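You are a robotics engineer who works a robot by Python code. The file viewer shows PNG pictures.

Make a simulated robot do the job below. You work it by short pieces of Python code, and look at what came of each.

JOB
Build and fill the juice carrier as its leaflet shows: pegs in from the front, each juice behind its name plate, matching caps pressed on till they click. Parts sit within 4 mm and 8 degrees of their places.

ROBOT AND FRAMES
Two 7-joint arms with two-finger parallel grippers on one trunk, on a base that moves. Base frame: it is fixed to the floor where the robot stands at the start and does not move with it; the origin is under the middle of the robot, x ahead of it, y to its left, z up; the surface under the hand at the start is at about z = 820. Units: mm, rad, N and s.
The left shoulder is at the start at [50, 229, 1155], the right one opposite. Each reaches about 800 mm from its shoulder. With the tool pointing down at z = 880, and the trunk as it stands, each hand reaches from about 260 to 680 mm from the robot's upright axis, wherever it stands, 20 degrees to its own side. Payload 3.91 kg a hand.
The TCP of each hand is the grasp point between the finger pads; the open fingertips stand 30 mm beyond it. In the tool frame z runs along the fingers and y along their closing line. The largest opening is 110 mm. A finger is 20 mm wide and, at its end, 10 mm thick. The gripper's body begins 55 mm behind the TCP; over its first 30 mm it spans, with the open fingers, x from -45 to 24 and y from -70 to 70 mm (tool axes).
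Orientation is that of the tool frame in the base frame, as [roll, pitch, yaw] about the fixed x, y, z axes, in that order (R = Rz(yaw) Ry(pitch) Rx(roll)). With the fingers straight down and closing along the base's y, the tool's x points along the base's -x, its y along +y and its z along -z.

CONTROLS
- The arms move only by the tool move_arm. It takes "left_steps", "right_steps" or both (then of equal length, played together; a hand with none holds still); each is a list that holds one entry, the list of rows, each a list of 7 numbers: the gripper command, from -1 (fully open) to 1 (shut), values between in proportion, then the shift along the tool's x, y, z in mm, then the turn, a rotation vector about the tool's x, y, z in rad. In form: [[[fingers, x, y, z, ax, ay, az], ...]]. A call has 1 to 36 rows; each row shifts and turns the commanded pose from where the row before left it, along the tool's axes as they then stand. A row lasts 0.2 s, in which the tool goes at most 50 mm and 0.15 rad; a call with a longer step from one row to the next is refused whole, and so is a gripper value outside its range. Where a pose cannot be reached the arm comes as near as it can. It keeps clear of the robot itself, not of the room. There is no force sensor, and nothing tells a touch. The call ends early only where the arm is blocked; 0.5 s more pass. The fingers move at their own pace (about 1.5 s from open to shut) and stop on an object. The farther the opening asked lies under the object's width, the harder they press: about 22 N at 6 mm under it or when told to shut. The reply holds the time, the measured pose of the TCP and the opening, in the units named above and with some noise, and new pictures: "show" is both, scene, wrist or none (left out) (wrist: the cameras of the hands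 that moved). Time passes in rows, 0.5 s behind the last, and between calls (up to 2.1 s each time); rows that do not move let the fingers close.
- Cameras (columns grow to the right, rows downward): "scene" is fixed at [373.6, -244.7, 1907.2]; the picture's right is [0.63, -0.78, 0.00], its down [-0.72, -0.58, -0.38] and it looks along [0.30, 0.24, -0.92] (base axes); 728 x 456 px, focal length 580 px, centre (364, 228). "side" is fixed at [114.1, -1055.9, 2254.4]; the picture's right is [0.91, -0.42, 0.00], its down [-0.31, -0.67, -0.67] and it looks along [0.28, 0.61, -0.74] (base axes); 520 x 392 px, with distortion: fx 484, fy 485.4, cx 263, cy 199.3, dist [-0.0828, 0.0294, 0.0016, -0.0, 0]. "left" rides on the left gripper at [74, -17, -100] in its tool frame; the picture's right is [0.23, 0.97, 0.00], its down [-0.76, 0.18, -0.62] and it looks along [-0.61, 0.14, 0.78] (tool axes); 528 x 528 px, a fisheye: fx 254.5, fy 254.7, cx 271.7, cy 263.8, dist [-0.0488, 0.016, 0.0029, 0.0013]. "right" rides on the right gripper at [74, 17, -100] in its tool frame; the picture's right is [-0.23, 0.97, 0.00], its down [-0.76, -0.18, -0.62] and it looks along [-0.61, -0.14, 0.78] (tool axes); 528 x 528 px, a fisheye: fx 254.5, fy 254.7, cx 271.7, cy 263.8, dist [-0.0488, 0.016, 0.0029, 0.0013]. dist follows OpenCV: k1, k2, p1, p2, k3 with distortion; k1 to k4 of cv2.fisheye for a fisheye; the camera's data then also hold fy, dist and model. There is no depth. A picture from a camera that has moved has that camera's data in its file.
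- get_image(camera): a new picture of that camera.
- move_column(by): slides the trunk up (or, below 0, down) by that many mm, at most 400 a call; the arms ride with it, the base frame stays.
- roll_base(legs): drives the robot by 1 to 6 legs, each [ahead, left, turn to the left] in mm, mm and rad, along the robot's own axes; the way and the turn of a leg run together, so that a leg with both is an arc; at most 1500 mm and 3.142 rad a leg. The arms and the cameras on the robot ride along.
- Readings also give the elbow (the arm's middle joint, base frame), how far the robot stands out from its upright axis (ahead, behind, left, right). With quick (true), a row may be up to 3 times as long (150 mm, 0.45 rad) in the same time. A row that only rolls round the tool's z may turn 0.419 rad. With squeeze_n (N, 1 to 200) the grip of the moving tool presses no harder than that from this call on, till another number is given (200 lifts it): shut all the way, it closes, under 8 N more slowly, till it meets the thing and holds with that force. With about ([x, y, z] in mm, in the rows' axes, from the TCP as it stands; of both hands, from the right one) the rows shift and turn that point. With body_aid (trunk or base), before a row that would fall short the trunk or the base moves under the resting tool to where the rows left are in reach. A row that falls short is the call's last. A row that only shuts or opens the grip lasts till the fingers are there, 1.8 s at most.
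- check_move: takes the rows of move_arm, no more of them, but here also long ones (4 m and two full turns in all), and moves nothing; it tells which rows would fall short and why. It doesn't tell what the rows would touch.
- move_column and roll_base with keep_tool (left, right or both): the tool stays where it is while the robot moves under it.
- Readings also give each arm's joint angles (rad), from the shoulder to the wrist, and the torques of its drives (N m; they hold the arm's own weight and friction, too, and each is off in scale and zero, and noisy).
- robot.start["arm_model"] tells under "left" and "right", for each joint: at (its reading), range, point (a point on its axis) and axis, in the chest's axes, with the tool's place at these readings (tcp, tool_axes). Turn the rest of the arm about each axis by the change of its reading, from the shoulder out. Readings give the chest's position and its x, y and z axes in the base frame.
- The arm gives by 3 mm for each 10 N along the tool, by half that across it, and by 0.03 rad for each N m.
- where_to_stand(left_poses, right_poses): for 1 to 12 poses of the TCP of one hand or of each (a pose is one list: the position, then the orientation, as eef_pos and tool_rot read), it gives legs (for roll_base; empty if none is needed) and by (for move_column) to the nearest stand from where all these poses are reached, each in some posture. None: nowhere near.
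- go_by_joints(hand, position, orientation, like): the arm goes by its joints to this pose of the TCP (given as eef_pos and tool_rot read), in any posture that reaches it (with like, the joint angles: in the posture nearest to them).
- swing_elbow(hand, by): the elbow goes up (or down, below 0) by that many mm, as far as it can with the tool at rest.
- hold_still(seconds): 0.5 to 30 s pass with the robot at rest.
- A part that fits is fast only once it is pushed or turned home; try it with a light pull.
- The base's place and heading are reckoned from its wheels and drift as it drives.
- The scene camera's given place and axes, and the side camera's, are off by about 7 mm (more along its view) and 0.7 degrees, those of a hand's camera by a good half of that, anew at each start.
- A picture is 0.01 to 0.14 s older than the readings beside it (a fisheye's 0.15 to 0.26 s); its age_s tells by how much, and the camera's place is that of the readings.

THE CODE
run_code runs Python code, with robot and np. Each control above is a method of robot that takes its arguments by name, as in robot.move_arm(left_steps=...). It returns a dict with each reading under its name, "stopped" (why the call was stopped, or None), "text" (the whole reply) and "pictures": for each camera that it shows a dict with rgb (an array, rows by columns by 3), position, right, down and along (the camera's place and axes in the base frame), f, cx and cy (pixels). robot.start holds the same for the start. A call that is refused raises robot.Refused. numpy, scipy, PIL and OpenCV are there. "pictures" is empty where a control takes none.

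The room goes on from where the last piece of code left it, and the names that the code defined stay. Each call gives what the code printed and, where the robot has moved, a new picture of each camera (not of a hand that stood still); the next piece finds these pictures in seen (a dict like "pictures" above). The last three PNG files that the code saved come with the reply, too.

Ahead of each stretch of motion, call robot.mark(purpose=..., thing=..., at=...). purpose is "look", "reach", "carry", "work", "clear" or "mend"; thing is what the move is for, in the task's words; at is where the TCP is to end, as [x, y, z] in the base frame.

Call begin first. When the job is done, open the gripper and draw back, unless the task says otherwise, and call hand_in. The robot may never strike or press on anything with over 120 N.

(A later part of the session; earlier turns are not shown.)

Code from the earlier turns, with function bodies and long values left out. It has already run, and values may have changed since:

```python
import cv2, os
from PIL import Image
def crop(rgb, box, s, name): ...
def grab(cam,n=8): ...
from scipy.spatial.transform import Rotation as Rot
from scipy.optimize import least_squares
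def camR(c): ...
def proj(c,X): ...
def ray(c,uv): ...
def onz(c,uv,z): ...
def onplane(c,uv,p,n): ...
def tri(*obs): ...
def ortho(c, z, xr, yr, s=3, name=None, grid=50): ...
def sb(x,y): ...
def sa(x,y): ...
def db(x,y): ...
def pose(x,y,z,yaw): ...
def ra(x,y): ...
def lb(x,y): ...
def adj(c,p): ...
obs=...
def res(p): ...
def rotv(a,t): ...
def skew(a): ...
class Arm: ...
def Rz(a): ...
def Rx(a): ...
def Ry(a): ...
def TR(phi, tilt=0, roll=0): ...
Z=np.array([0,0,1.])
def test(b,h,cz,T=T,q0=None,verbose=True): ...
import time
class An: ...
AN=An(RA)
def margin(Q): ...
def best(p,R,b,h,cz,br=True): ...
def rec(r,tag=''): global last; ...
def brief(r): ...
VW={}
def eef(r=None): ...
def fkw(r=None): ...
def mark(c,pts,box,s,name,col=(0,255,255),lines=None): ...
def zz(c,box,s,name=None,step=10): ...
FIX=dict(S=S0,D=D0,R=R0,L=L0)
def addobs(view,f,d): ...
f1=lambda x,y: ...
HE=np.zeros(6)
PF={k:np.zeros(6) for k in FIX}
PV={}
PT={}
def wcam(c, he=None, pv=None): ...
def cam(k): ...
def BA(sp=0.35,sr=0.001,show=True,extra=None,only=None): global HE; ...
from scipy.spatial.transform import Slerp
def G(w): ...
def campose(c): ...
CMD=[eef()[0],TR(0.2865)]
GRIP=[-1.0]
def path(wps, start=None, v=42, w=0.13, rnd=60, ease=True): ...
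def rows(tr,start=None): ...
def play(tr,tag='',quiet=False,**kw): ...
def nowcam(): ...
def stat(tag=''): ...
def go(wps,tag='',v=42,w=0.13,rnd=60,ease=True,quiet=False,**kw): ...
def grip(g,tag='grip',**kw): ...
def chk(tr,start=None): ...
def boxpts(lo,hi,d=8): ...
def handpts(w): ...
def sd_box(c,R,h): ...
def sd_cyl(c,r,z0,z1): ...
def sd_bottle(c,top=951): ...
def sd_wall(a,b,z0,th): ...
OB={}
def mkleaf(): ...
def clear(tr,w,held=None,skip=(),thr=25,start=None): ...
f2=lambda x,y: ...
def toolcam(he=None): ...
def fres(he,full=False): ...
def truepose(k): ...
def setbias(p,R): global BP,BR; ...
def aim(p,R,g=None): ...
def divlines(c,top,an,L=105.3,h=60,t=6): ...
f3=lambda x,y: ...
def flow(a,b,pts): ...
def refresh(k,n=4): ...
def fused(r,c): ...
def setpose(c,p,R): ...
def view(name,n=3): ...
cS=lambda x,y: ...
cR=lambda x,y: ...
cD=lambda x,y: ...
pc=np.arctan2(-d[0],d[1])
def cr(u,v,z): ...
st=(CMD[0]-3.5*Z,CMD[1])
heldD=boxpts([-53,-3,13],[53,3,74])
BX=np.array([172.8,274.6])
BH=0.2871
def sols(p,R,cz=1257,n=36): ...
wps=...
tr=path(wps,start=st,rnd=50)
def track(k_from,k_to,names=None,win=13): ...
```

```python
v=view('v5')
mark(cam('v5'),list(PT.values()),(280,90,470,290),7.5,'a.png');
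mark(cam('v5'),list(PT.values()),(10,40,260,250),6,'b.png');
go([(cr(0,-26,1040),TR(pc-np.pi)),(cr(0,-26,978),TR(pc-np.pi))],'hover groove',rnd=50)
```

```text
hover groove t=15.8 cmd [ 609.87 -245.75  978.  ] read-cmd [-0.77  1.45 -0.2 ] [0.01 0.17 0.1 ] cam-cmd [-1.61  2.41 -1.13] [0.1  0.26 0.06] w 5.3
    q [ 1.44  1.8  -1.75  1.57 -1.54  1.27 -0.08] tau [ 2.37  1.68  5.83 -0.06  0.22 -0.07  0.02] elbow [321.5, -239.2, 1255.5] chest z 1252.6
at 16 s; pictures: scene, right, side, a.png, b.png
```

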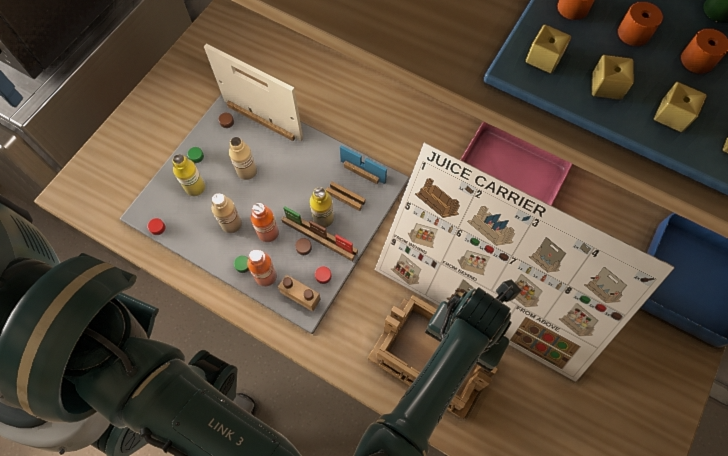

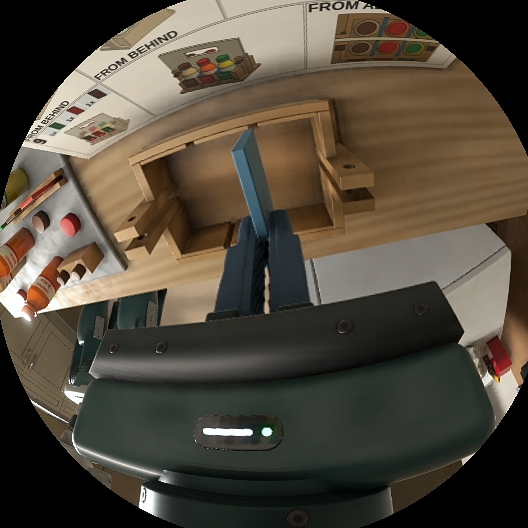

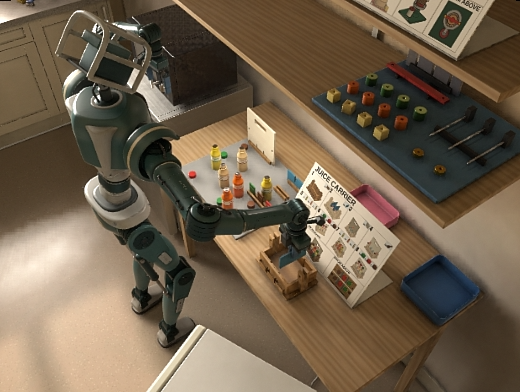

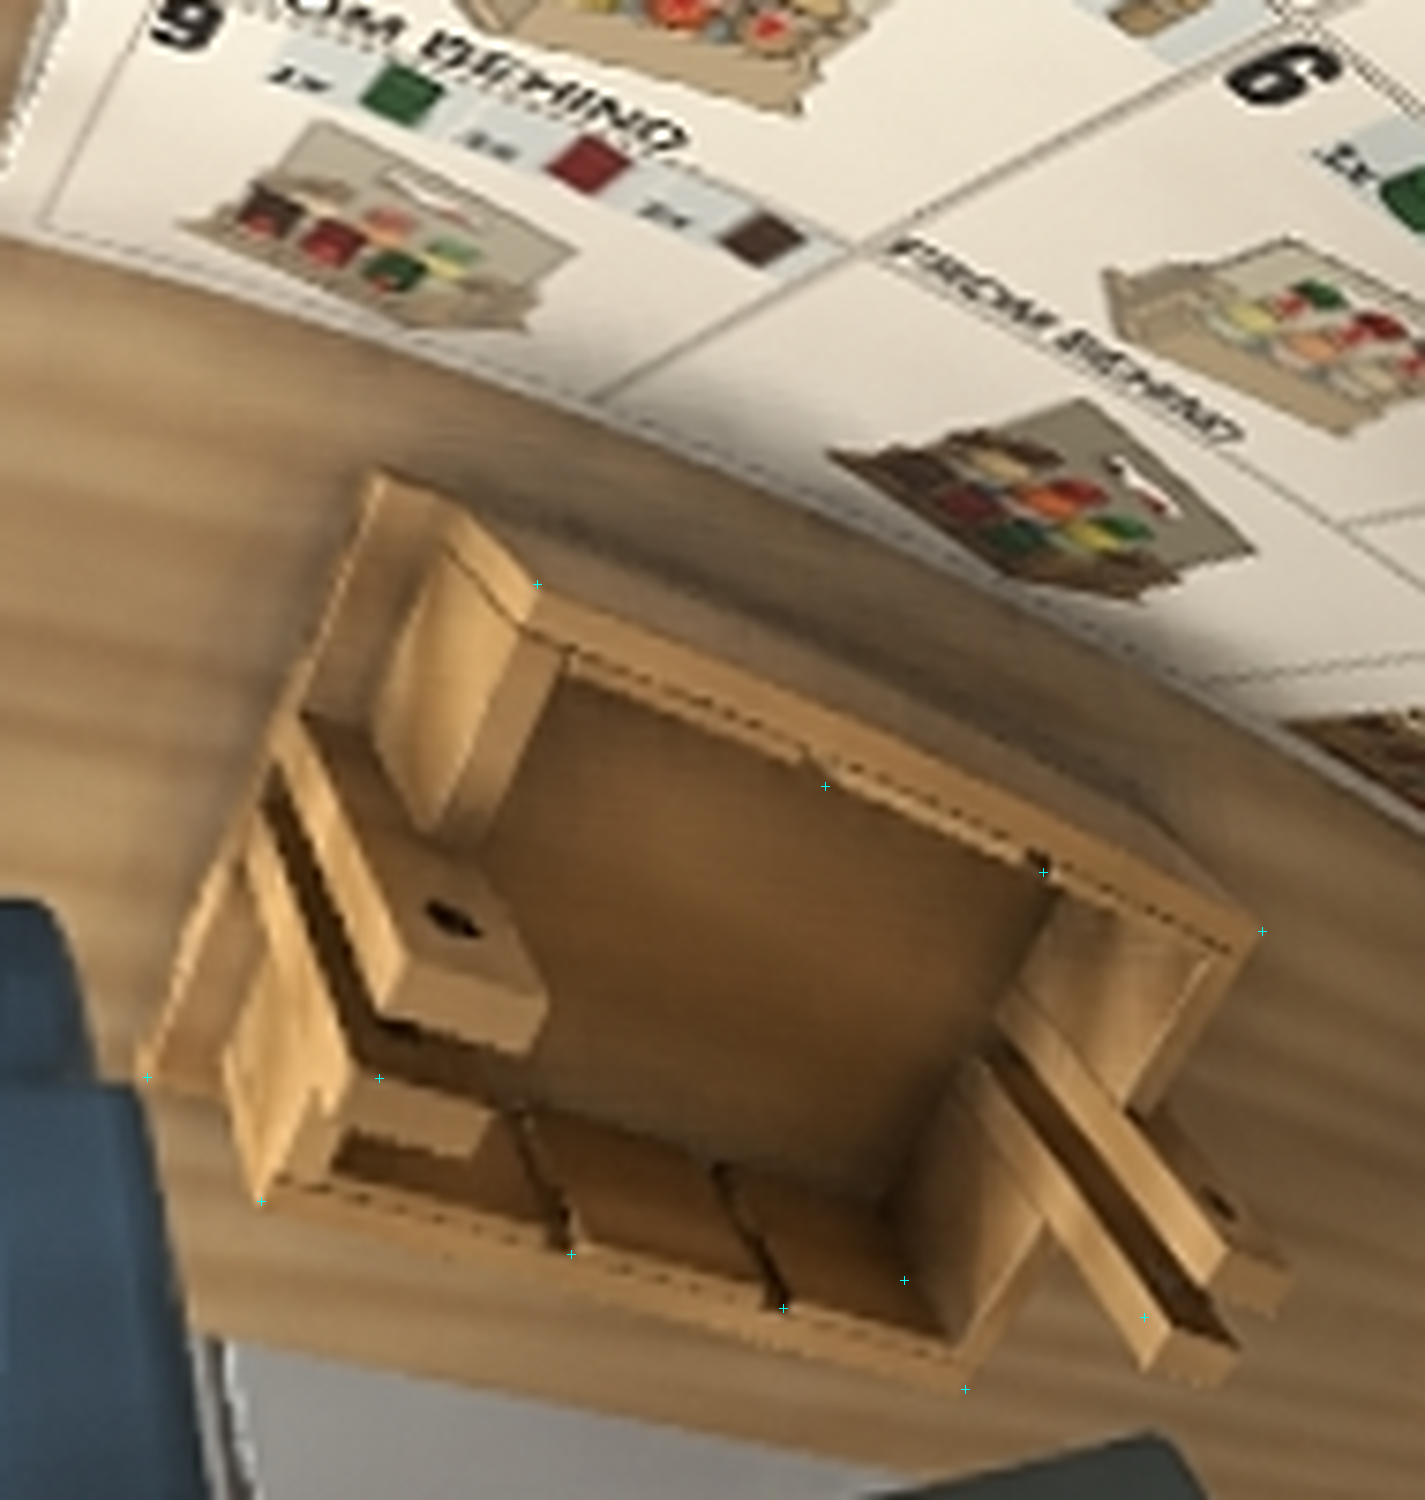

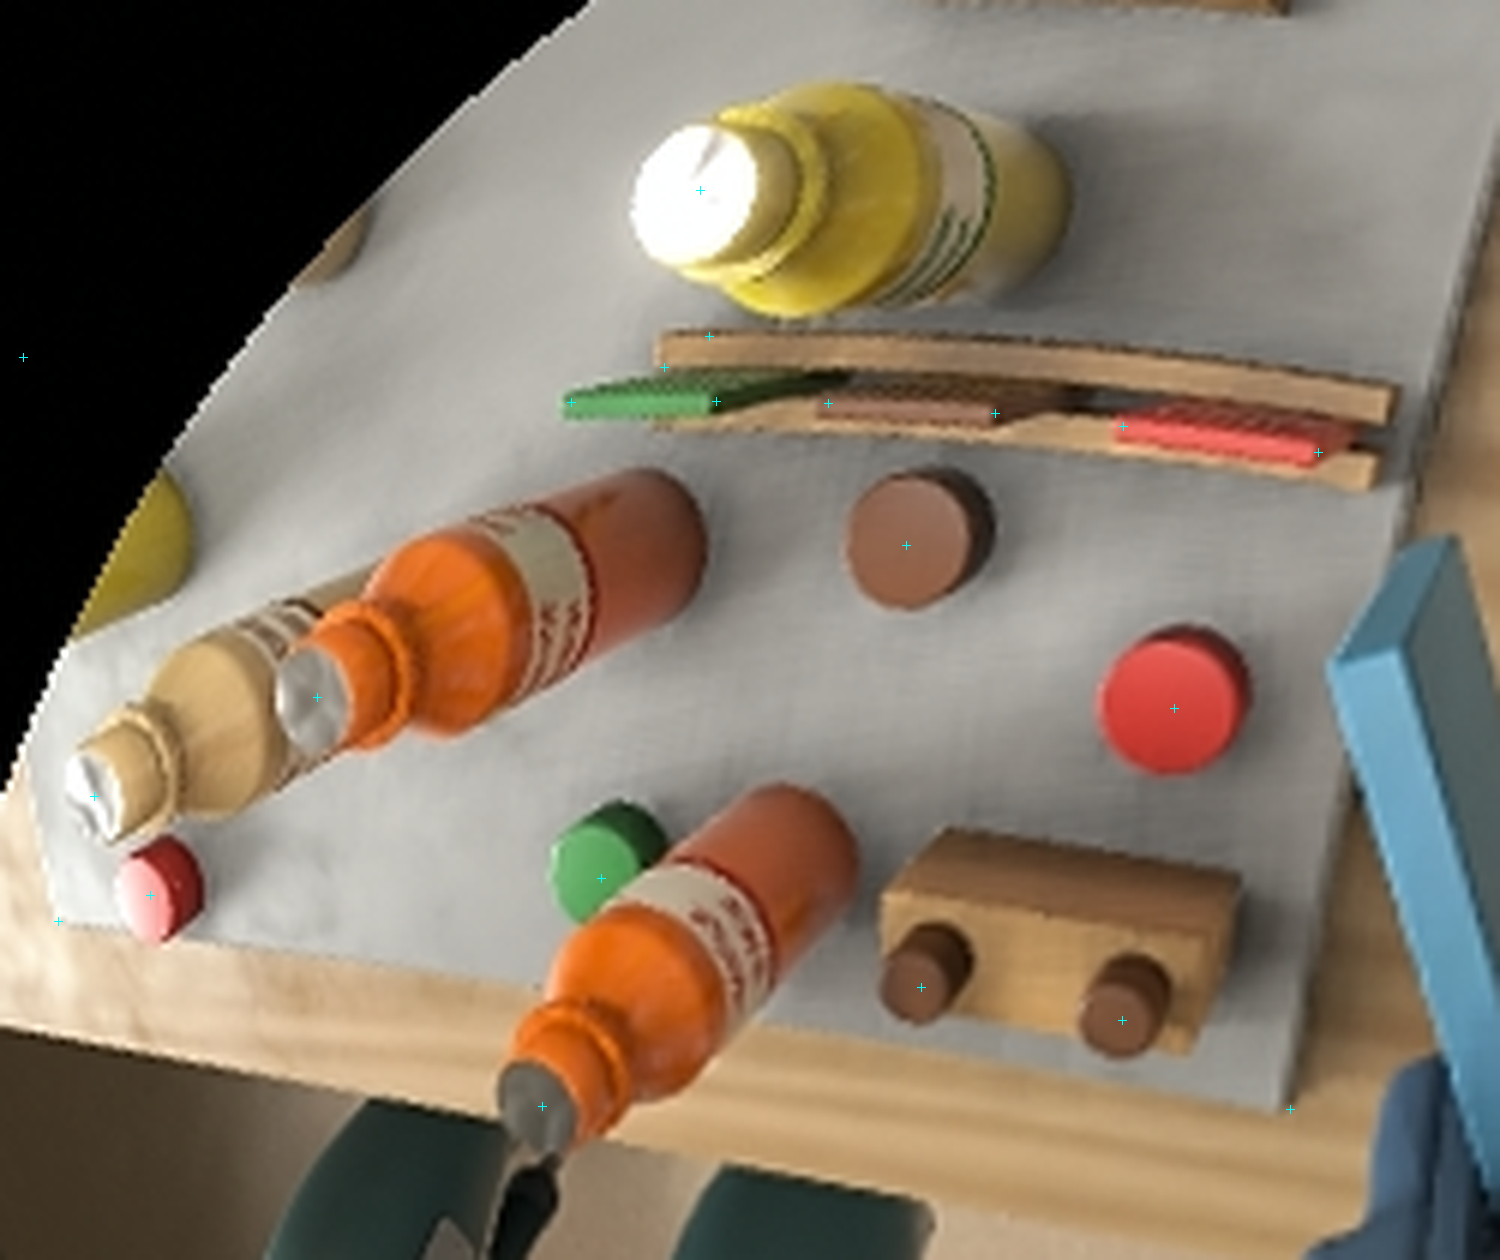

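```python
f5a=lambda x,y:(280+x/7.5-0.5,90+y/7.5-0.5); f5b=lambda x,y:(10+x/6-0.5,40+y/6-0.5)
addobs('v5',f5b,dict(yel2top=(694,196),pgL=(564,407),pgR=(714,403),pbL=(818,406),pbR=(995,413),prL=(1117,429),prR=(1315,455),browncap2=(906,541),redcap2=(1168,707),or2top=(311,700),be1top=(94,797),redcap=(144,895),or1top=(536,1107),peg1=(916,987),peg2=(1119,1021),greencap=(594,876)))
obs['matFR'].pop('v1')
addobs('v5',f5a,dict(cBL=(540,580),cBR=(1262,927),cFL=(258,1203),cFR=(965,1388),crFLb=(140,1078),hBL=(452,918),hBR=(1218,1204),pBLo=(381,1016),pBLoo=(410,960),pBLi=(529,1055),pBLii=(549,999),pFRo=(1238,1349),pFRi=(1170,1326),pFRii=(1143,1368)))
v=view('v6')
mark(cam('v6'),list(PT.values()),(100,85,260,275),8,'a.png');
mark(cam('v6'),list(PT.values()),(225,85,385,275),8,'b.png');
```

```text
at 16 s; pictures: a.png, b.png
```

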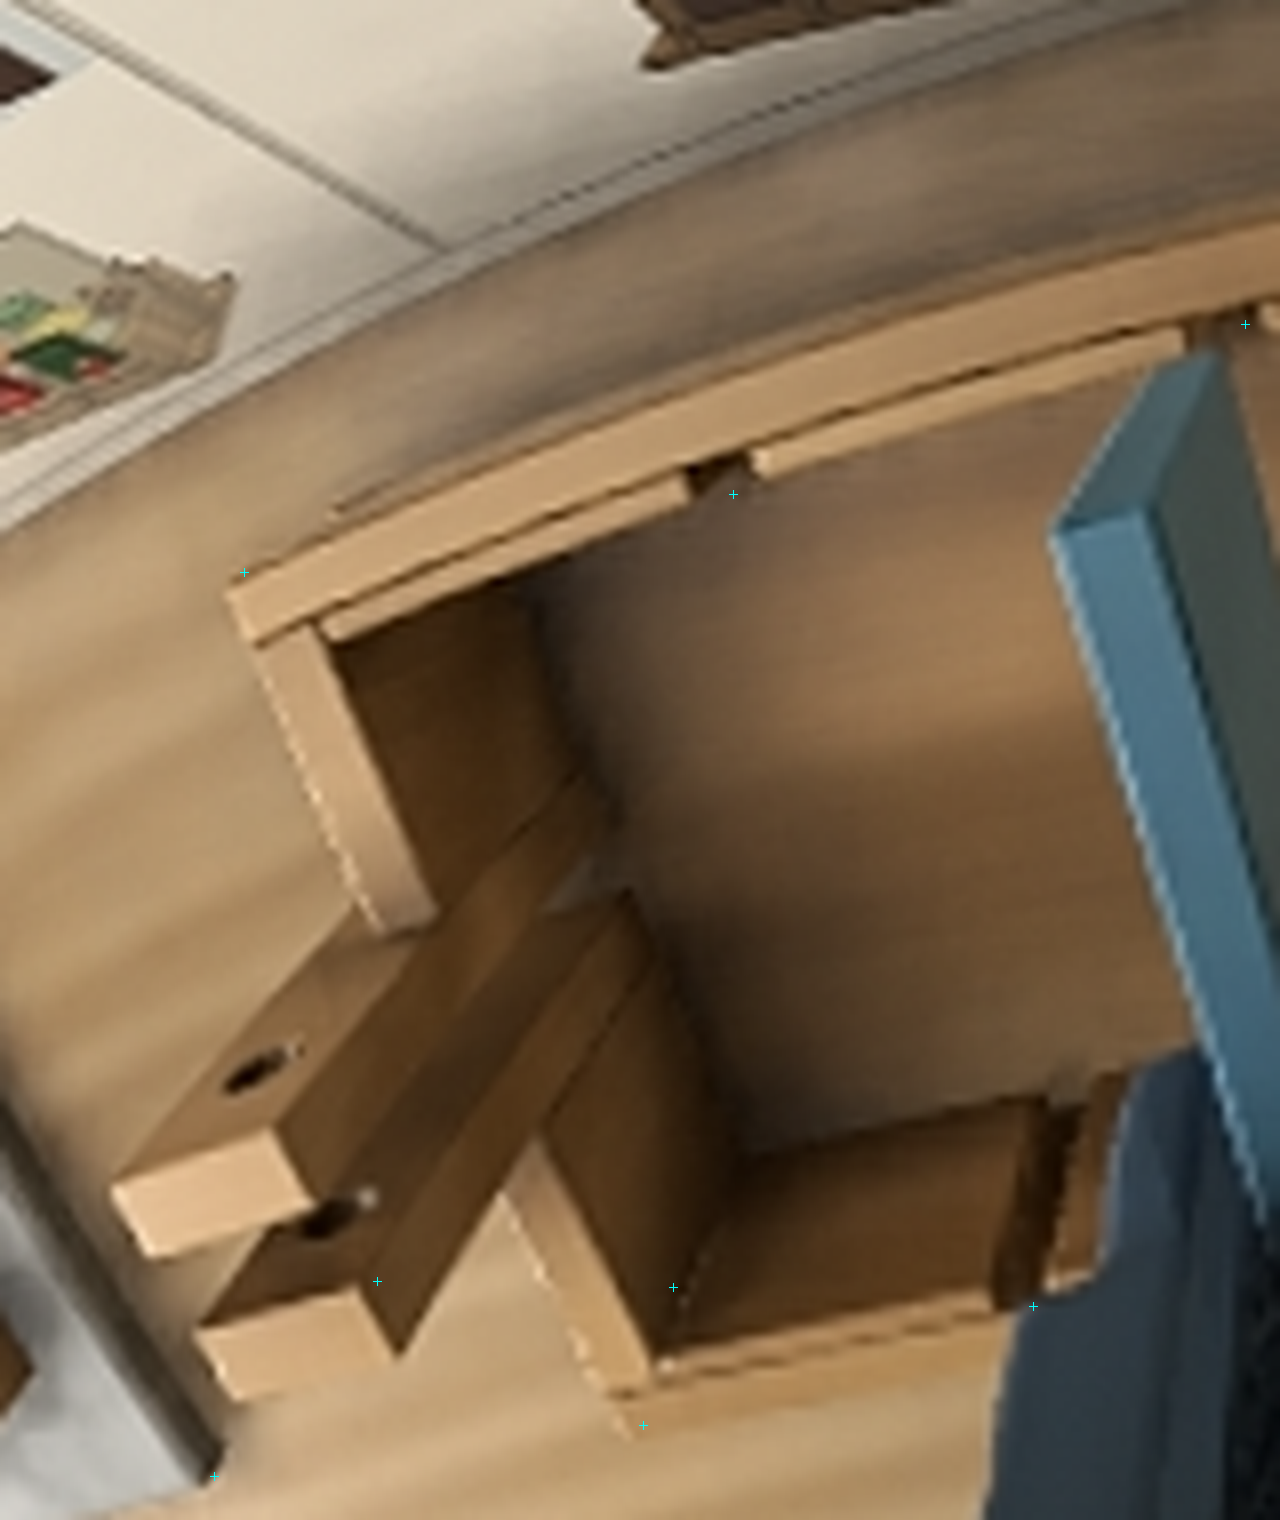

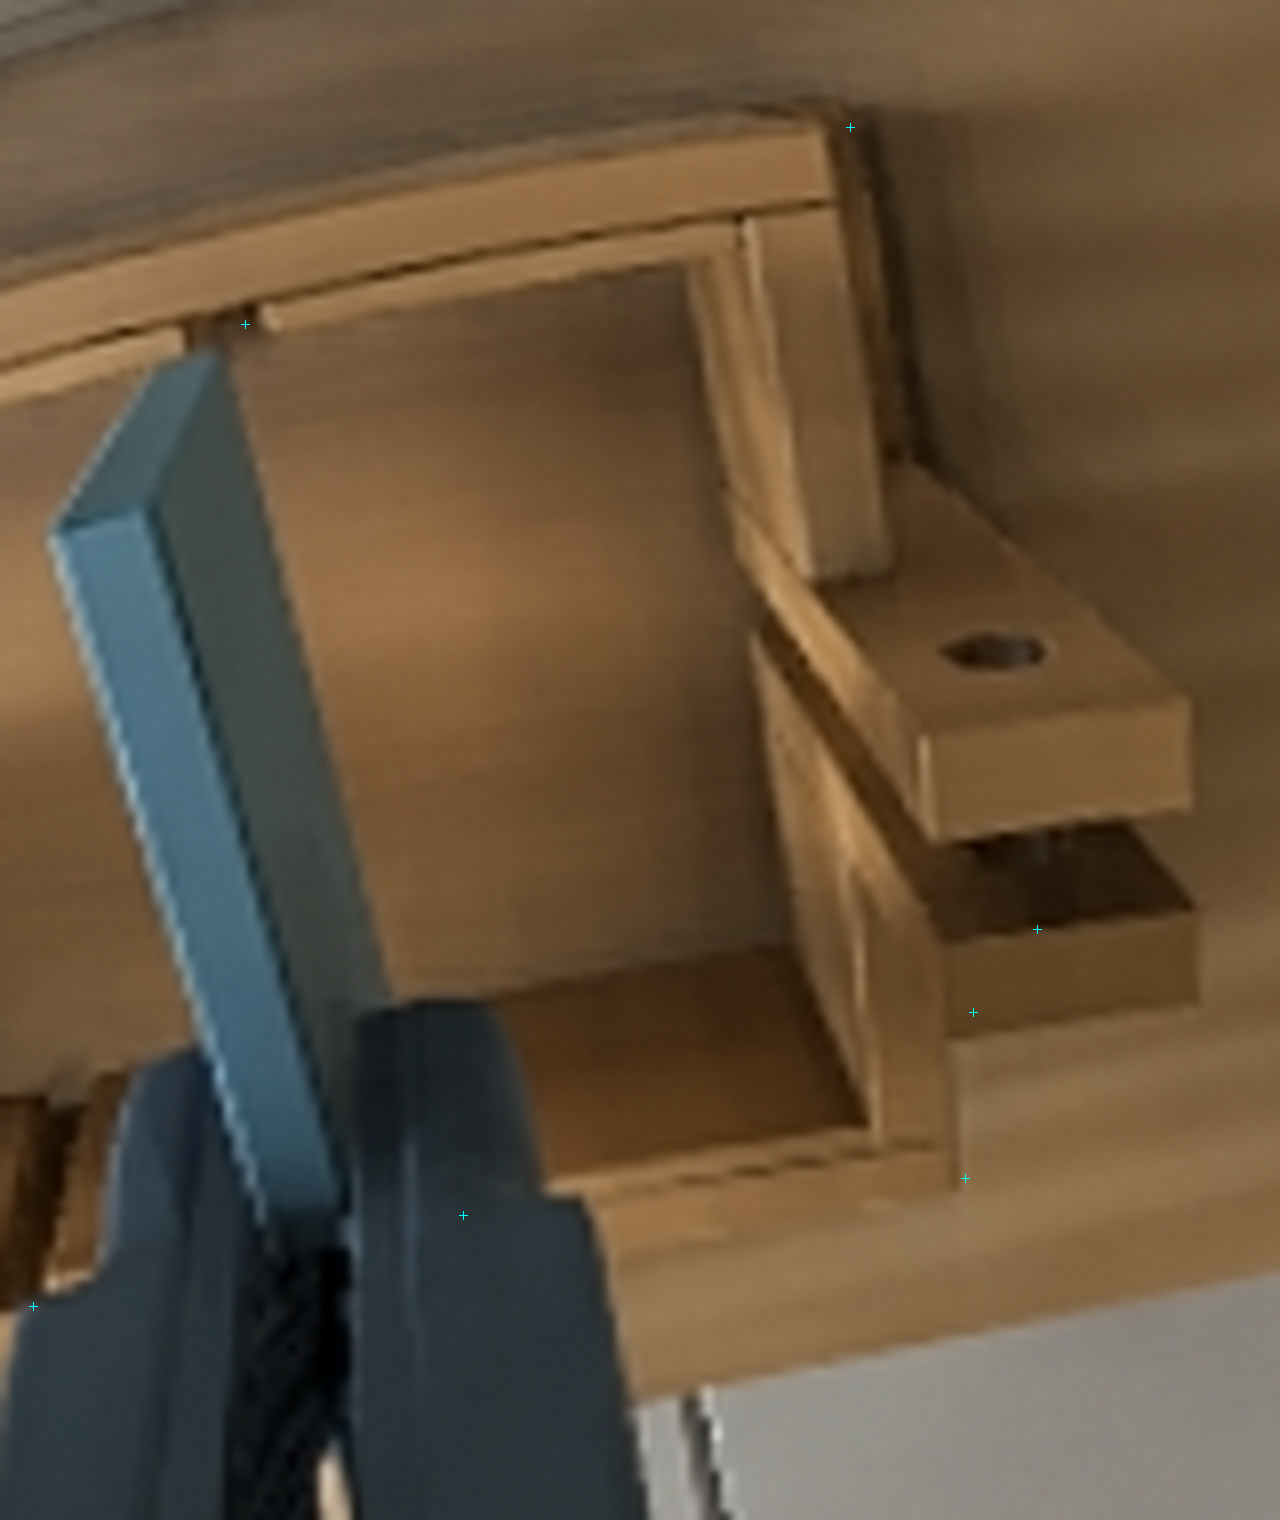

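```python
CP=dict(x=606.6,y=-220,yaw=0.125,a=61,b=86,zt=878,ai=54,al=51,g=26.3,gw=3.5,p0=5.5,p1=15,q0=77,q1=100,zp=922,h=88.5,zh=907,ba=70,bb=100,zb=826)
def cloc(k,C):
    t=k[0]; su,sv=k[1],k[2]
    if t=='o': return [su*C['a'],sv*C['b'],C['zt']]
    if t=='g': return [su*C['ai'],sv*C['g']+k[3]*C['gw'],C['zt']]
    if t=='l': return [su*C['al'],sv*C['g']+k[3]*C['gw'],C['zt']]
    if t=='p': return [su*C['p%d'%k[3]],sv*C['q%d'%k[4]],C['zp']]
    if t=='h': return [su*C['p1'],sv*C['h'],C['zh']]
    if t=='b': return [su*C['ba'],sv*C['bb'],C['zb']]
def cworld(X,C=None):
    C=C or CP; c,s=np.cos(C['yaw']),np.sin(C['yaw']); X=np.asarray(X,float)
    return X@np.array([[c,s,0],[-s,c,0],[0,0,1]])+[C['x'],C['y'],0]
CO={}
def addc(view,f,d):
    for k,xy in d.items(): CO.setdefault(view,{})[k]=f(*xy)
for n,k in dict(cFL=('o',-1,1),cFR=('o',-1,-1),cBL=('o',1,1),cBR=('o',1,-1),postL=('h',-1,1),postR=('h',-1,-1),hBL=('h',1,1),hBR=('h',1,-1),crFLb=('b',-1,1),crFRb=('b',-1,-1)).items():
    for vv,uv in obs.pop(n).items(): CO.setdefault(vv,{})[k]=uv
    PT.pop(n,None)
for n in 'gFL gFR gBL gBR pBLo pBLoo pBLi pBLii pFRo pFRi pFRii'.split(): obs.pop(n); PT.pop(n,None)
f6a=lambda x,y:(100+x/8-0.5,85+y/8-0.5); f6b=lambda x,y:(225+x/8-0.5,85+y/8-0.5)
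addc('v6',f6a,{('o',1,1):(228,592),('o',-1,1):(630,1440),('g',1,1,1):(682,468),('g',1,1,-1):(748,452),('l',1,1,1):(691,498),('l',1,1,-1):(757,483),('l',-1,1,1):(994,1292),('l',-1,1,-1):(1046,1281),('g',-1,1,1):(998,1311),
 ('p',1,1,1,1):(110,1188),('p',1,1,1,0):(272,1127),('p',1,1,0,0):(317,1207),('p',1,1,0,1):(152,1261),('p',-1,1,0,1):(193,1330),('p',-1,1,0,0):(357,1287),('p',-1,1,1,0):(398,1358),('p',-1,1,1,1):(233,1402),('h',1,1):(255,1073)})
addc('v6',f6b,{('g',1,-1,1):(180,326),('g',1,-1,-1):(258,303),('l',1,-1,-1):(268,336),('o',1,-1):(823,122),('o',-1,-1):(952,1190),('p',1,-1,1,0):(922,735),('p',1,-1,1,1):(1187,697),('p',1,-1,0,1):(1192,806),('p',1,-1,0,0):(930,843),('p',-1,-1,0,0):(942,945),('p',-1,-1,0,1):(1197,908),('p',-1,-1,1,1):(1199,1003),('p',-1,-1,1,0):(950,1042),('h',1,-1):(995,652)})
addc('v5',f5a,{('p',1,1,1,1):(410,960),('p',1,1,1,0):(549,999),('p',1,1,0,0):(529,1055),('p',1,1,0,1):(381,1016),('p',-1,1,0,1):(355,1072),('p',-1,1,0,0):(495,1112),('p',-1,1,1,0):(475,1160),('p',-1,-1,0,0):(1170,1326),('p',-1,-1,0,1):(1238,1349),('p',-1,-1,1,0):(1143,1368),('p',1,-1,1,0):(1226,1250),('p',1,-1,0,0):(1203,1288),('p',1,-1,1,1):(1292,1275),('b',1,1):(378,470)})
addc('S',cS,{('p',1,1,1,1):(350,237),('p',1,1,1,0):(448,298),('p',1,1,0,0):(428,333),('p',1,1,0,1):(327,272),('p',-1,1,0,1):(298,318),('p',-1,1,0,0):(405,380),('p',-1,1,1,0):(380,420),('p',-1,1,1,1):(275,355),('p',1,-1,1,0):(1178,738),('p',1,-1,1,1):(1283,803),('p',1,-1,0,1):(1258,843),('p',1,-1,0,0):(1153,778),('p',-1,-1,0,0):(1128,822),('p',-1,-1,0,1):(1233,888),('p',-1,-1,1,1):(1210,925),('p',-1,-1,1,0):(1103,858)})
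def BA(sp=0.7,sr=0.0012,show=True,only=None,showv=True):
    global HE
    vs=[k for k in VW if any(k in d and len(d)>1 for d in obs.values()) or k in CO]; fk_=list(FIX); ck_=list(CP)
    ns=[n for n in obs if len(obs[n])>1]
    X=np.array([PT[n] if n in PT else tri(*[(cam(k),uv) for k,uv in obs[n].items()])[0] for n in ns])
    allv=fk_+vs; idx={k:[i for i,n in enumerate(ns) if k in obs[n]] for k in allv}; UV={k:np.array([obs[ns[i]][k] for i in idx[k]]+list(CO.get(k,{}).values())).reshape(-1,2) for k in allv}
    n1=6+6*len(allv); n0=n1+len(ck_); c0=np.array(list(CP.values()),float)
    def res(p):
        he=p[:6]; X=p[n0:].reshape(-1,3); C=dict(zip(ck_,p[n1:n0])); r=[he[:3]/3,he[3:]/0.005,(p[n1:n0]-c0)/20]
        for j,k in enumerate(allv):
            q=p[6+6*j:12+6*j]
            c=adj(FIX[k],q) if k in FIX else wcam(VW[k],he,q)
            r.append(q/(np.r_[[8]*3,[0.015]*3] if k in FIX else np.r_[[sp]*3,[sr]*3]))
            Y=X[idx[k]]
            if k in CO: Y=np.vstack([Y,cworld([cloc(m,C) for m in CO[k]],C)])
            r.append(((proj(c,Y)-UV[k])/(0.5 if k in 'DL' else 0.35)).ravel())
        r.append(fres(he))
        return np.concatenate(r)
    p=np.r_[HE,np.concatenate([PF[k] if k in FIX else PV.get(k,np.zeros(6)) for k in allv]),c0,X.ravel()]
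    o=least_squares(res,p,loss='soft_l1',f_scale=1.5,x_scale='jac',max_nfev=14)
    HE=o.x[:6]; CP.update(dict(zip(ck_,map(float,o.x[n1:n0]))))
    for j,k in enumerate(allv): (PF if k in FIX else PV)[k]=o.x[6+6*j:12+6*j]
    for n,x in zip(ns,o.x[n0:].reshape(-1,3)): PT[n]=x
    cov=np.linalg.inv(o.jac.T@o.jac); sd=np.sqrt(np.diag(cov))
    print('cost',round(o.cost,1),'HE',HE[:3],np.degrees(HE[3:]),'+-',sd[:3],np.degrees(sd[3:6]))
    print({k:round(x,4 if k=='yaw' else 2) for k,x in CP.items()})
    if showv:
        for k in vs: print(' ',k,PV[k][:3],np.degrees(PV[k][3:]))
    for k in CO:
        bad={m:e.round(1).tolist() for m,uv in CO[k].items() for e in [proj(cam(k),cworld(cloc(m,CP)))-uv] if np.hypot(*e)>0.9}
        if bad: print(k,bad)
    for i,n in enumerate(ns):
        e={k:np.round(proj(cam(k),PT[n])-uv,1).tolist() for k,uv in obs[n].items()}
        bad={k:x for k,x in e.items() if np.hypot(*x)>1.0}
        if (show and (only is None or any(n.startswith(s) for s in only))) or bad: print('%-10s'%n,PT[n],'+-',sd[n0+3*i:n0+3*i+3].round(1),bad or '')
t0=time.time(); BA(only=['d1','d2']); print(time.time()-t0)
p,R=truepose('v4'); print('d1 in tool',[R.T@(PT[k]-p) for k in ('d1L','d1nL','d1nR','d1R','d1bL')])
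tc=toolcam()
for nm,xy,ax,val in [('top l',(52,535),1,-2.9),('top r',(143,508),1,2.9),('bot l',(168,368),1,-2.9),('bot r',(216,352),1,2.9)]:
    print(nm,'on y',onplane(tc,f6b(*xy),[0,val,0],[0,1,0]),'on x=53',onplane(tc,f6b(*xy),[53,0,0],[1,0,0]))
```

```text
cost 422.8 HE [1.78 0.05 0.73] [-0.18  0.43 -0.02] +- [0.32 0.57 1.04] [0.08 0.1  0.1 ]
{'x': 606.16, 'y': -218.76, 'yaw': 0.1233, 'a': 61.33, 'b': 85.68, 'zt': 878.67, 'ai': 53.61, 'al': 50.44, 'g': 26.15, 'gw': 3.65, 'p0': 4.87, 'p1': 14.24, 'q0': 76.57, 'q1': 99.82, 'zp': 924.92, 'h': 88.26, 'zh': 907.34, 'ba': 68.93, 'bb': 100.12, 'zb': 828.49}
  v1 [-0.08  2.03 -0.82] [ 0.01 -0.01 -0.01]
  v2 [-0.72 -0.87  0.33] [-0.01  0.07 -0.01]
  v3 [ 0.32 -0.29  2.9 ] [ 0.01 -0.03  0.  ]
  v4 [ 0.03 -0.05 -0.86] [ 0.   -0.04  0.07]
  v5 [-0.07  0.58 -0.33] [-0.03  0.01  0.01]
  v6 [ 0.37 -0.58  0.46] [ 0.01 -0.01 -0.02]
S {('o', -1, -1): [0.3, 1.3], ('b', -1, -1): [0.9, 0.7], ('p', 1, -1, 1, 0): [-1.0, -0.9], ('p', 1, -1, 0, 0): [-0.9, -0.5], ('p', -1, -1, 0, 0): [-0.8, -0.4], ('p', -1, -1, 1, 0): [-0.7, 0.5]}
D {('o', -1, 1): [-0.7, -1.0]}
v5 {('o', 1, 1): [-0.6, 1.1], ('b', 1, 1): [2.5, -4.2]}
v6 {('o', 1, -1): [-0.1, 1.1]}
browncap2  [609.88 103.94 846.21] +- [0.5 0.6 1.3] {'v4': [2.9, 8.6], 'v5': [-0.8, 0.7]}
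d1L        [737.94 161.12 888.75] +- [0.5 0.6 1.5] 
d1R        [754.61  57.02 890.14] +- [0.5 0.7 1.3] 
d2L        [807.39 172.19 889.17] +- [0.7 0.7 1.6] 
d2R        [822.89  67.74 889.89] +- [0.6 0.8 1.3] {'v4': [37.6, -0.5]}
d1nL       [745.23 114.6  890.77] +- [0.4 0.9 1.7] 
d1nR       [746.92 104.34 889.84] +- [0.4 0.8 1.4] 
d2nL       [814.02 124.93 890.24] +- [0.6 0.8 1.4] 
d2nR       [815.97 115.17 889.46] +- [0.7 0.8 1.5] 
d2bL       [803.6  171.75 834.13] +- [1.3 0.7 4.2] 
d1bL       [738.37 161.67 833.1 ] +- [0.7 1.  6.8] 
r2R        [813.82  79.56 847.53] +- [0.9 1.4 2.3] {'v4': [-1.1, 0.1]}
11.6362783908844
d1 in tool [array([53.21,  0.03,  8.36]), array([ 6.12, -0.2 ,  6.53]), array([-4.27, -0.17,  7.5 ]), array([-52.21,  -0.13,   7.39]), array([53.9 ,  0.17, 64.01])]
top l on y [53.11 -2.9   7.96] on x=53 [53.   -3.02  8.52]
top r on y [54.11  2.9   3.56] on x=53 [53.    1.99  9.43]
bot l on y [52.49 -2.9  75.03] on x=53 [53.   -2.37 70.8 ]
bot r on y [54.66  2.9  59.73] on x=53 [53.    1.49 73.77]
at 16 s; pictures: none, as the robot has not moved
```

```python
obs['d2R'].pop('v4'); obs['browncap2'].pop('v4'); CO['v5'].pop(('b',1,1))
print({k:VW[k]['age_s'] for k in VW})
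BA(show=False)
pc=CP['yaw']; UC=Rz(pc)[:,0]; VC=Rz(pc)[:,1]
def cr(u,v,z): return cworld([u,v,z])
def loc(X): return Rz(-CP['yaw'])@(np.asarray(X)-[CP['x'],CP['y'],0])
def fine(p,R,g=None,tag='',v=14,**kw):
    # short straight move that tapers off, so that the picture after it is at rest
    p=np.array(p,float); g=GRIP[0] if g is None else g
    L=max(np.linalg.norm(p-CMD[0])/v,Rot.from_matrix(CMD[1].T@R).magnitude()/0.12); n=max(1,int(np.ceil(L)))
    d=np.r_[np.ones(n),0.25,0.02]; ts=np.cumsum(d)/d.sum(); sl=Slerp([0,1],Rot.from_matrix(np.array([CMD[1],R])))
    return play([(CMD[0]+(p-CMD[0])*t,sl(min(t,1)).as_matrix(),g) for t in ts],tag,**kw)
p,R=truepose('v6'); setbias(p,R); print(loc(p),BP,np.degrees(Rot.from_matrix(BR).as_rotvec()))
Rq=TR(pc-np.pi); offD=np.array([0.5,-0.35,69.0])
a=aim(cr(0,-CP['g'],CP['zt']+4.5)-Rq@offD,Rq); print(a[0]-CMD[0])
fine(a[0],a[1],tag='above groove')
```

```text
{'v1': 0.196, 'v2': 0.172, 'v3': 0.176, 'v4': 0.179, 'v5': 0.205, 'v6': 0.194}
cost 185.6 HE [1.87 0.01 0.69] [-0.2   0.39 -0.01] +- [0.32 0.56 1.04] [0.08 0.1  0.1 ]
{'x': 606.2, 'y': -218.78, 'yaw': 0.1225, 'a': 61.35, 'b': 85.72, 'zt': 878.65, 'ai': 53.63, 'al': 50.46, 'g': 26.16, 'gw': 3.66, 'p0': 4.87, 'p1': 14.24, 'q0': 76.6, 'q1': 99.87, 'zp': 924.94, 'h': 88.31, 'zh': 907.32, 'ba': 69.7, 'bb': 99.85, 'zb': 828.67}
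  v1 [-0.02  2.21 -0.8 ] [ 0.01  0.   -0.01]
  v2 [-0.67 -0.84  0.3 ] [-0.02  0.08  0.  ]
  v3 [ 0.32 -0.29  2.83] [ 0.01 -0.01  0.01]
  v4 [-0.18 -0.07 -0.82] [ 0.01 -0.06  0.02]
  v5 [ 0.04  0.6  -0.37] [-0.04  0.04  0.02]
  v6 [ 0.38 -0.63  0.5 ] [-0.   -0.02 -0.04]
S {('o', -1, -1): [0.2, 1.2], ('b', -1, -1): [0.5, 0.9], ('p', 1, -1, 1, 0): [-1.0, -0.9], ('p', 1, -1, 0, 0): [-0.9, -0.5], ('p', -1, -1, 0, 0): [-0.8, -0.4], ('p', -1, -1, 1, 0): [-0.7, 0.5]}
D {('o', -1, 1): [-0.6, -1.0]}
v5 {('o', 1, 1): [-0.5, 1.0]}
v6 {('o', 1, -1): [-0.1, 1.0]}
browncap2  [610.18 103.48 845.9 ] +- [0.5 0.6 1.3] {'v3': [1.5, -0.1]}
[  0.11 -26.1  977.59] [-0.37  1.08 -0.41] [0.06 0.2  0.05]
[ -0.55  -0.49 -25.44]
above groove t=16.9 cmd [ 609.31 -246.23  952.56] read-cmd [-1.51  1.93 -1.16] [-0.19  0.05 -0.2 ] cam-cmd [-1.55  1.07 -0.46] [-0.1  -0.02 -0.26] w 5.3
    q [ 1.4   1.78 -1.8   1.55 -1.53  1.18 -0.07] tau [ 2.66  2.04  5.29 -0.37  0.21 -0.1   0.01] elbow [328.1, -238.7, 1255.5] chest z 1252.7
at 17 s; pictures: scene, right, side
```

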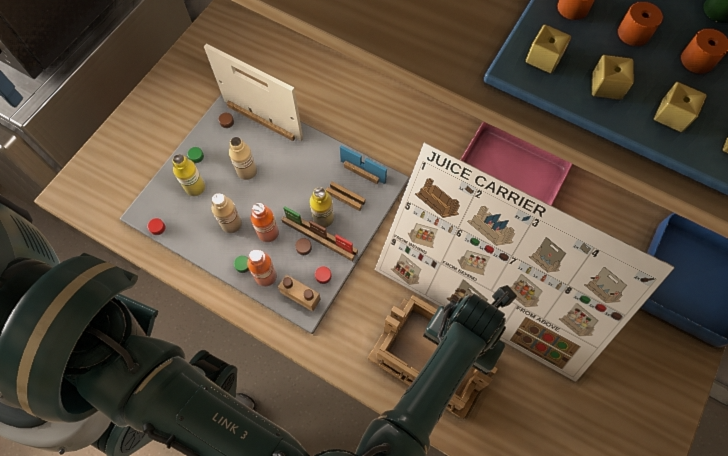

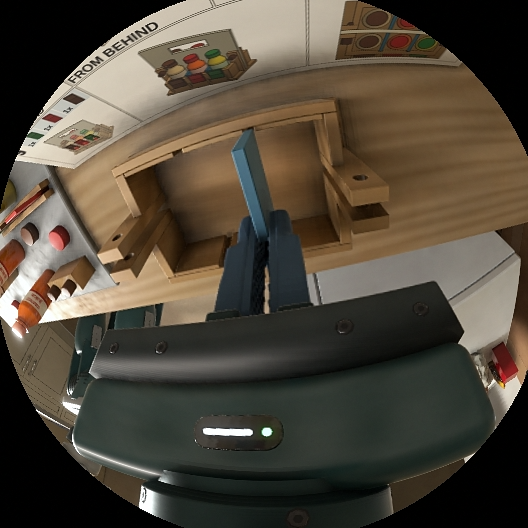

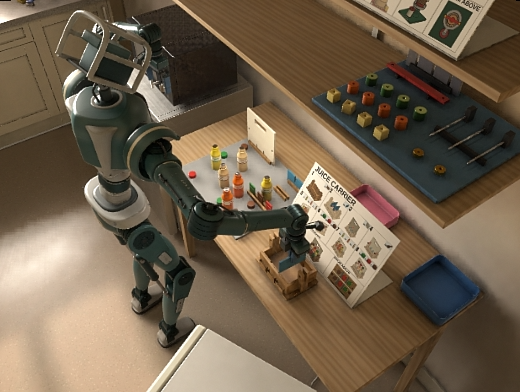

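```python
from scipy.ndimage import map_coordinates, gaussian_filter
def crate_boxes():
    C=CP; B=[]
    for s in (1,-1):
        def bx(u0,u1,v0,v1,z0,z1): B.append((np.array([min(u0,u1),min(v0,v1),z0]),np.array([max(u0,u1),max(v0,v1),z1])))
        bx(s*C['ai'],s*C['a'],-C['b'],C['b'],C['zb'],C['zt'])
        g,w=C['g'],C['gw']; vi=C['b']-(C['a']-C['ai'])
        for v0,v1 in ((-vi,-g-w),(-g+w,g-w),(g+w,vi)): bx(s*C['al'],s*C['ai'],v0,v1,C['zb'],C['zt'])
        for t in (1,-1):
            bx(s*C['p1'],s*C['ai'],t*vi,t*C['b'],C['zb'],C['zt']); bx(s*C['p0'],s*C['p1'],t*C['q0'],t*C['q1'],C['zb'],C['zp'])
    return B
def box_edges(lo,hi,d=2.5,top_only=False):
    P=[];T=[]
    for ax in range(3):
        o=[i for i in range(3) if i!=ax]; L=hi[ax]-lo[ax]
        if L<2.5: continue
        ts=np.linspace(lo[ax]+1.2,hi[ax]-1.2,max(2,int(L/d)))
        for a in (lo,hi):
            for b in (lo,hi):
                if top_only and ax<2 and b is lo: continue
                q=np.zeros((len(ts),3)); q[:,ax]=ts; q[:,o[0]]=a[o[0]]; q[:,o[1]]=b[o[1]]; P.append(q); T.append(np.tile(np.eye(3)[ax],(len(ts),1)))
    return np.vstack(P),np.vstack(T)
def hit(c0,X,lo,hi):
    d=X-c0; d=np.where(np.abs(d)<1e-9,1e-9,d); t0=(lo-c0)/d; t1=(hi-c0)/d
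    tn=np.minimum(t0,t1).max(1); tf=np.maximum(t0,t1).min(1); return (tn<tf)&(tn<1)&(tf>0)
def model_edges(B,d=2.5,top_only=True):
    P=[];T=[]
    for i,(lo,hi) in enumerate(B):
        p,t=box_edges(lo,hi,d,top_only); ok=np.ones(len(p),bool)
        for j,(l2,h2) in enumerate(B):
            if j!=i: ok&=~((p>l2-0.4)&(p<h2+0.4)).all(1)
        P.append(p[ok]); T.append(t[ok])
    return np.vstack(P),np.vstack(T)
def handboxes(w): return [(np.array([-12,w/2-1.5,-60.]),np.array([12,w/2+21,32.])),(np.array([-12,-w/2-21,-60.]),np.array([12,-w/2+1.5,32.])),(np.array([-50,-74,-140.]),np.array([27,74,-52.]))]
def visible(c,Xw,groups):
    ok=np.ones(len(Xw),bool)
    for (p,R),B,m in groups:
        c0=R.T@(c['position']-p); X=(Xw-p)@R
        for lo,hi in B: ok&=~hit(c0,X,lo-m,hi+m)
    uv=proj(c,Xw); return ok&(np.hypot(uv[:,0]-271.7,uv[:,1]-263.8)<258)&(uv>4).all(1)&(uv<523).all(1)
def search(c,Xw,Tw,rng=3.0,sig=1.6):
    if 'sm' not in c: c['sm']=gaussian_filter(np.sqrt(c['f64']+4)*16,(0.5,0.5,0))
    uv=proj(c,Xw); t=proj(c,Xw+Tw*0.5)-uv; t/=np.linalg.norm(t,axis=1)[:,None]+1e-9; n=np.c_[-t[:,1],t[:,0]]
    s=np.arange(-rng-0.5,rng+0.51,0.25); pr=0
    for k in (-1,0,1):
        q=uv[:,None]+s[None,:,None]*n[:,None]+k*t[:,None]
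        pr=pr+np.stack([map_coordinates(c['sm'][...,ch],[q[...,1],q[...,0]],order=1,mode='nearest') for ch in range(3)],-1)/3
    g=np.linalg.norm(pr[:,4:]-pr[:,:-4],axis=-1); s=s[2:-2]
    pk=np.zeros_like(g,bool); pk[:,1:-1]=(g[:,1:-1]>=g[:,:-2])&(g[:,1:-1]>g[:,2:])
    sc=np.where(pk,g*np.exp(-s**2/(2*(sig*1.5)**2)),0); i=np.clip(sc.argmax(1),1,len(s)-2); r=np.arange(len(i))
    a,b,d=g[r,i-1],g[r,i],g[r,i+1]; off=s[i]+0.25*np.clip(0.5*(a-d)/np.minimum(a-2*b+d,-1e-6),-1,1)
    w=np.clip(b/18,0,1)*(sc.max(1)>3.5)
    return uv+off[:,None]*n,n,w
EXTRA=[]   # boxes standing in the crate (crate frame), which only hide
def locate(k,held=(),sp=1.2,sr=0.0015,name=None,box=None,s=5,extra_edges=(),quiet=False,rngs=(4,2.5,1.5,1.5)):
    B=crate_boxes()+list(extra_edges); P,T=model_edges(B); fr=(np.array([CP['x'],CP['y'],0]),Rz(CP['yaw']))
    Pw=cworld(P); Tw=T@fr[1].T; c0=VW[k]; wcam(c0); q=np.zeros(6)
    if 'sm' not in c0: c0['sm']=gaussian_filter(np.sqrt(c0['f64']+4)*16,(0.5,0.5,0))
    ok=visible(wcam(c0),Pw,[(fr,B,-0.25),(fr,EXTRA,2),(c0['tool'],handboxes(c0['read']['right_gripper_width']),1),(c0['tool'],held,2)]); Pw=Pw[ok]; Tw=Tw[ok]
    for rng in rngs:
        uv,n,w=search(wcam(c0,None,q),Pw,Tw,rng,rng/1.5)
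        f=lambda q:np.r_[w*((proj(wcam(c0,None,q),Pw)-uv)*n).sum(1)/0.8,q[:3]/sp,q[3:]/sr]
        o=least_squares(f,q,loss='cauchy',f_scale=0.7,x_scale=[1,1,1,.005,.005,.005]); q=o.x
    PV[k]=q; e=((proj(cam(k),Pw)-uv)*n).sum(1)[w>0.3]
    p,R=truepose(k)
    if not quiet: print('locate',k,'n',len(e),'mad %.2f'%np.median(np.abs(e)),'corr',q[:3],np.degrees(q[3:]),'tool in crate',loc(p))
    if name:
        im=mark(cam(k),[],box,s,None)
        for x,ww in zip((proj(cam(k),Pw)-box[:2]+0.5)*s,w): cv2.circle(im,(int(x[0]),int(x[1])),1,(0,255,255) if ww>0.3 else (255,0,0),-1)
        Image.fromarray(im).save(name)
    return p,R
def fitheld(k,B,p0,R0=np.eye(3),sp=(1.5,0.7,2),sr=(0.006,0.02,0.006),name=None,box=None,s=8):
    # boxes B in their own frame, at p0,R0 in the tool frame
    c=dict(toolcam()); c['f64']=VW[k]['f64']; c['rgb']=VW[k]['rgb']; c.pop('sm',None)
    P,T=model_edges(B,1.5,False); q=np.zeros(6); p0=np.array(p0,float)
    ok=visible(c,P@R0.T+p0,[((p0,R0),B,-0.25),((np.zeros(3),np.eye(3)),handboxes(VW[k]['read']['right_gripper_width']+3),0)]); P=P[ok]; T=T[ok]
    tf=lambda q:(p0+q[:3],Rot.from_rotvec(q[3:]).as_matrix()@R0)
    for rng in (3,2,1.5,1.5):
        p,R=tf(q); uv,n,w=search(c,P@R.T+p,T@R.T,rng,rng/1.5)
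        def f(q):
            p,R=tf(q); return np.r_[w*((proj(c,P@R.T+p)-uv)*n).sum(1)/0.8,q[:3]/sp,q[3:]/sr]
        q=least_squares(f,q,loss='cauchy',f_scale=0.7,x_scale=[1,1,1,.01,.01,.01]).x
    p,R=tf(q); print('held',p,np.degrees(q[3:]),'mad %.2f'%np.median(np.abs(((proj(c,P@R.T+p)-uv)*n).sum(1)[w>0.3])))
    if name:
        im=mark(c,[],box,s,None)
        for x,ww in zip((proj(c,P@R.T+p)-box[:2]+0.5)*s,w): cv2.circle(im,(int(x[0]),int(x[1])),1,(0,255,255) if ww>0.3 else (255,0,0),-1)
        Image.fromarray(im).save(name)
    return p,R
view('v7')
hb=[(np.array([-53,-3.5,7.]),np.array([54,3,70.]))]
for k in ('v5','v6'): print(PV[k]); locate(k,hb)
p,R=locate('v7',hb,name='a.png',box=(85,85,405,295),s=5)
DB=[(np.array([-52.7,-2.55,-61.]),np.array([52.7,2.55,0.]))]
ph,Rh=fitheld('v7',DB,[0.5,-0.35,69],name='b.png',box=(200,100,310,260),s=9)
for sx in (1,-1): print(loc(p+R@(ph+Rh@[sx*52.7,0,0])))
```

```text
[ 0.04  0.6  -0.37 -0.    0.    0.  ]
locate v5 n 803 mad 0.23 corr [-0.02  0.64 -0.78] [-0.05  0.02  0.04] tool in crate [  39.95  177.41 1052.84]
[ 0.38 -0.63  0.5  -0.   -0.   -0.  ]
locate v6 n 796 mad 0.29 corr [ 1.07 -0.71  0.49] [ 0.01  0.16 -0.05] tool in crate [  0.47 -26.17 977.82]
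locate v7 n 782 mad 0.30 corr [ 0.36 -0.36 -1.63] [ 0.01  0.05 -0.08] tool in crate [ -0.86 -26.41 950.14]
held [ 1.73  0.62 62.89] [0.05 0.31 0.03] mad 0.23
[ 53.65 -27.63 887.61]
[-51.74 -26.94 886.9 ]
at 17 s; pictures: a.png, b.png
```

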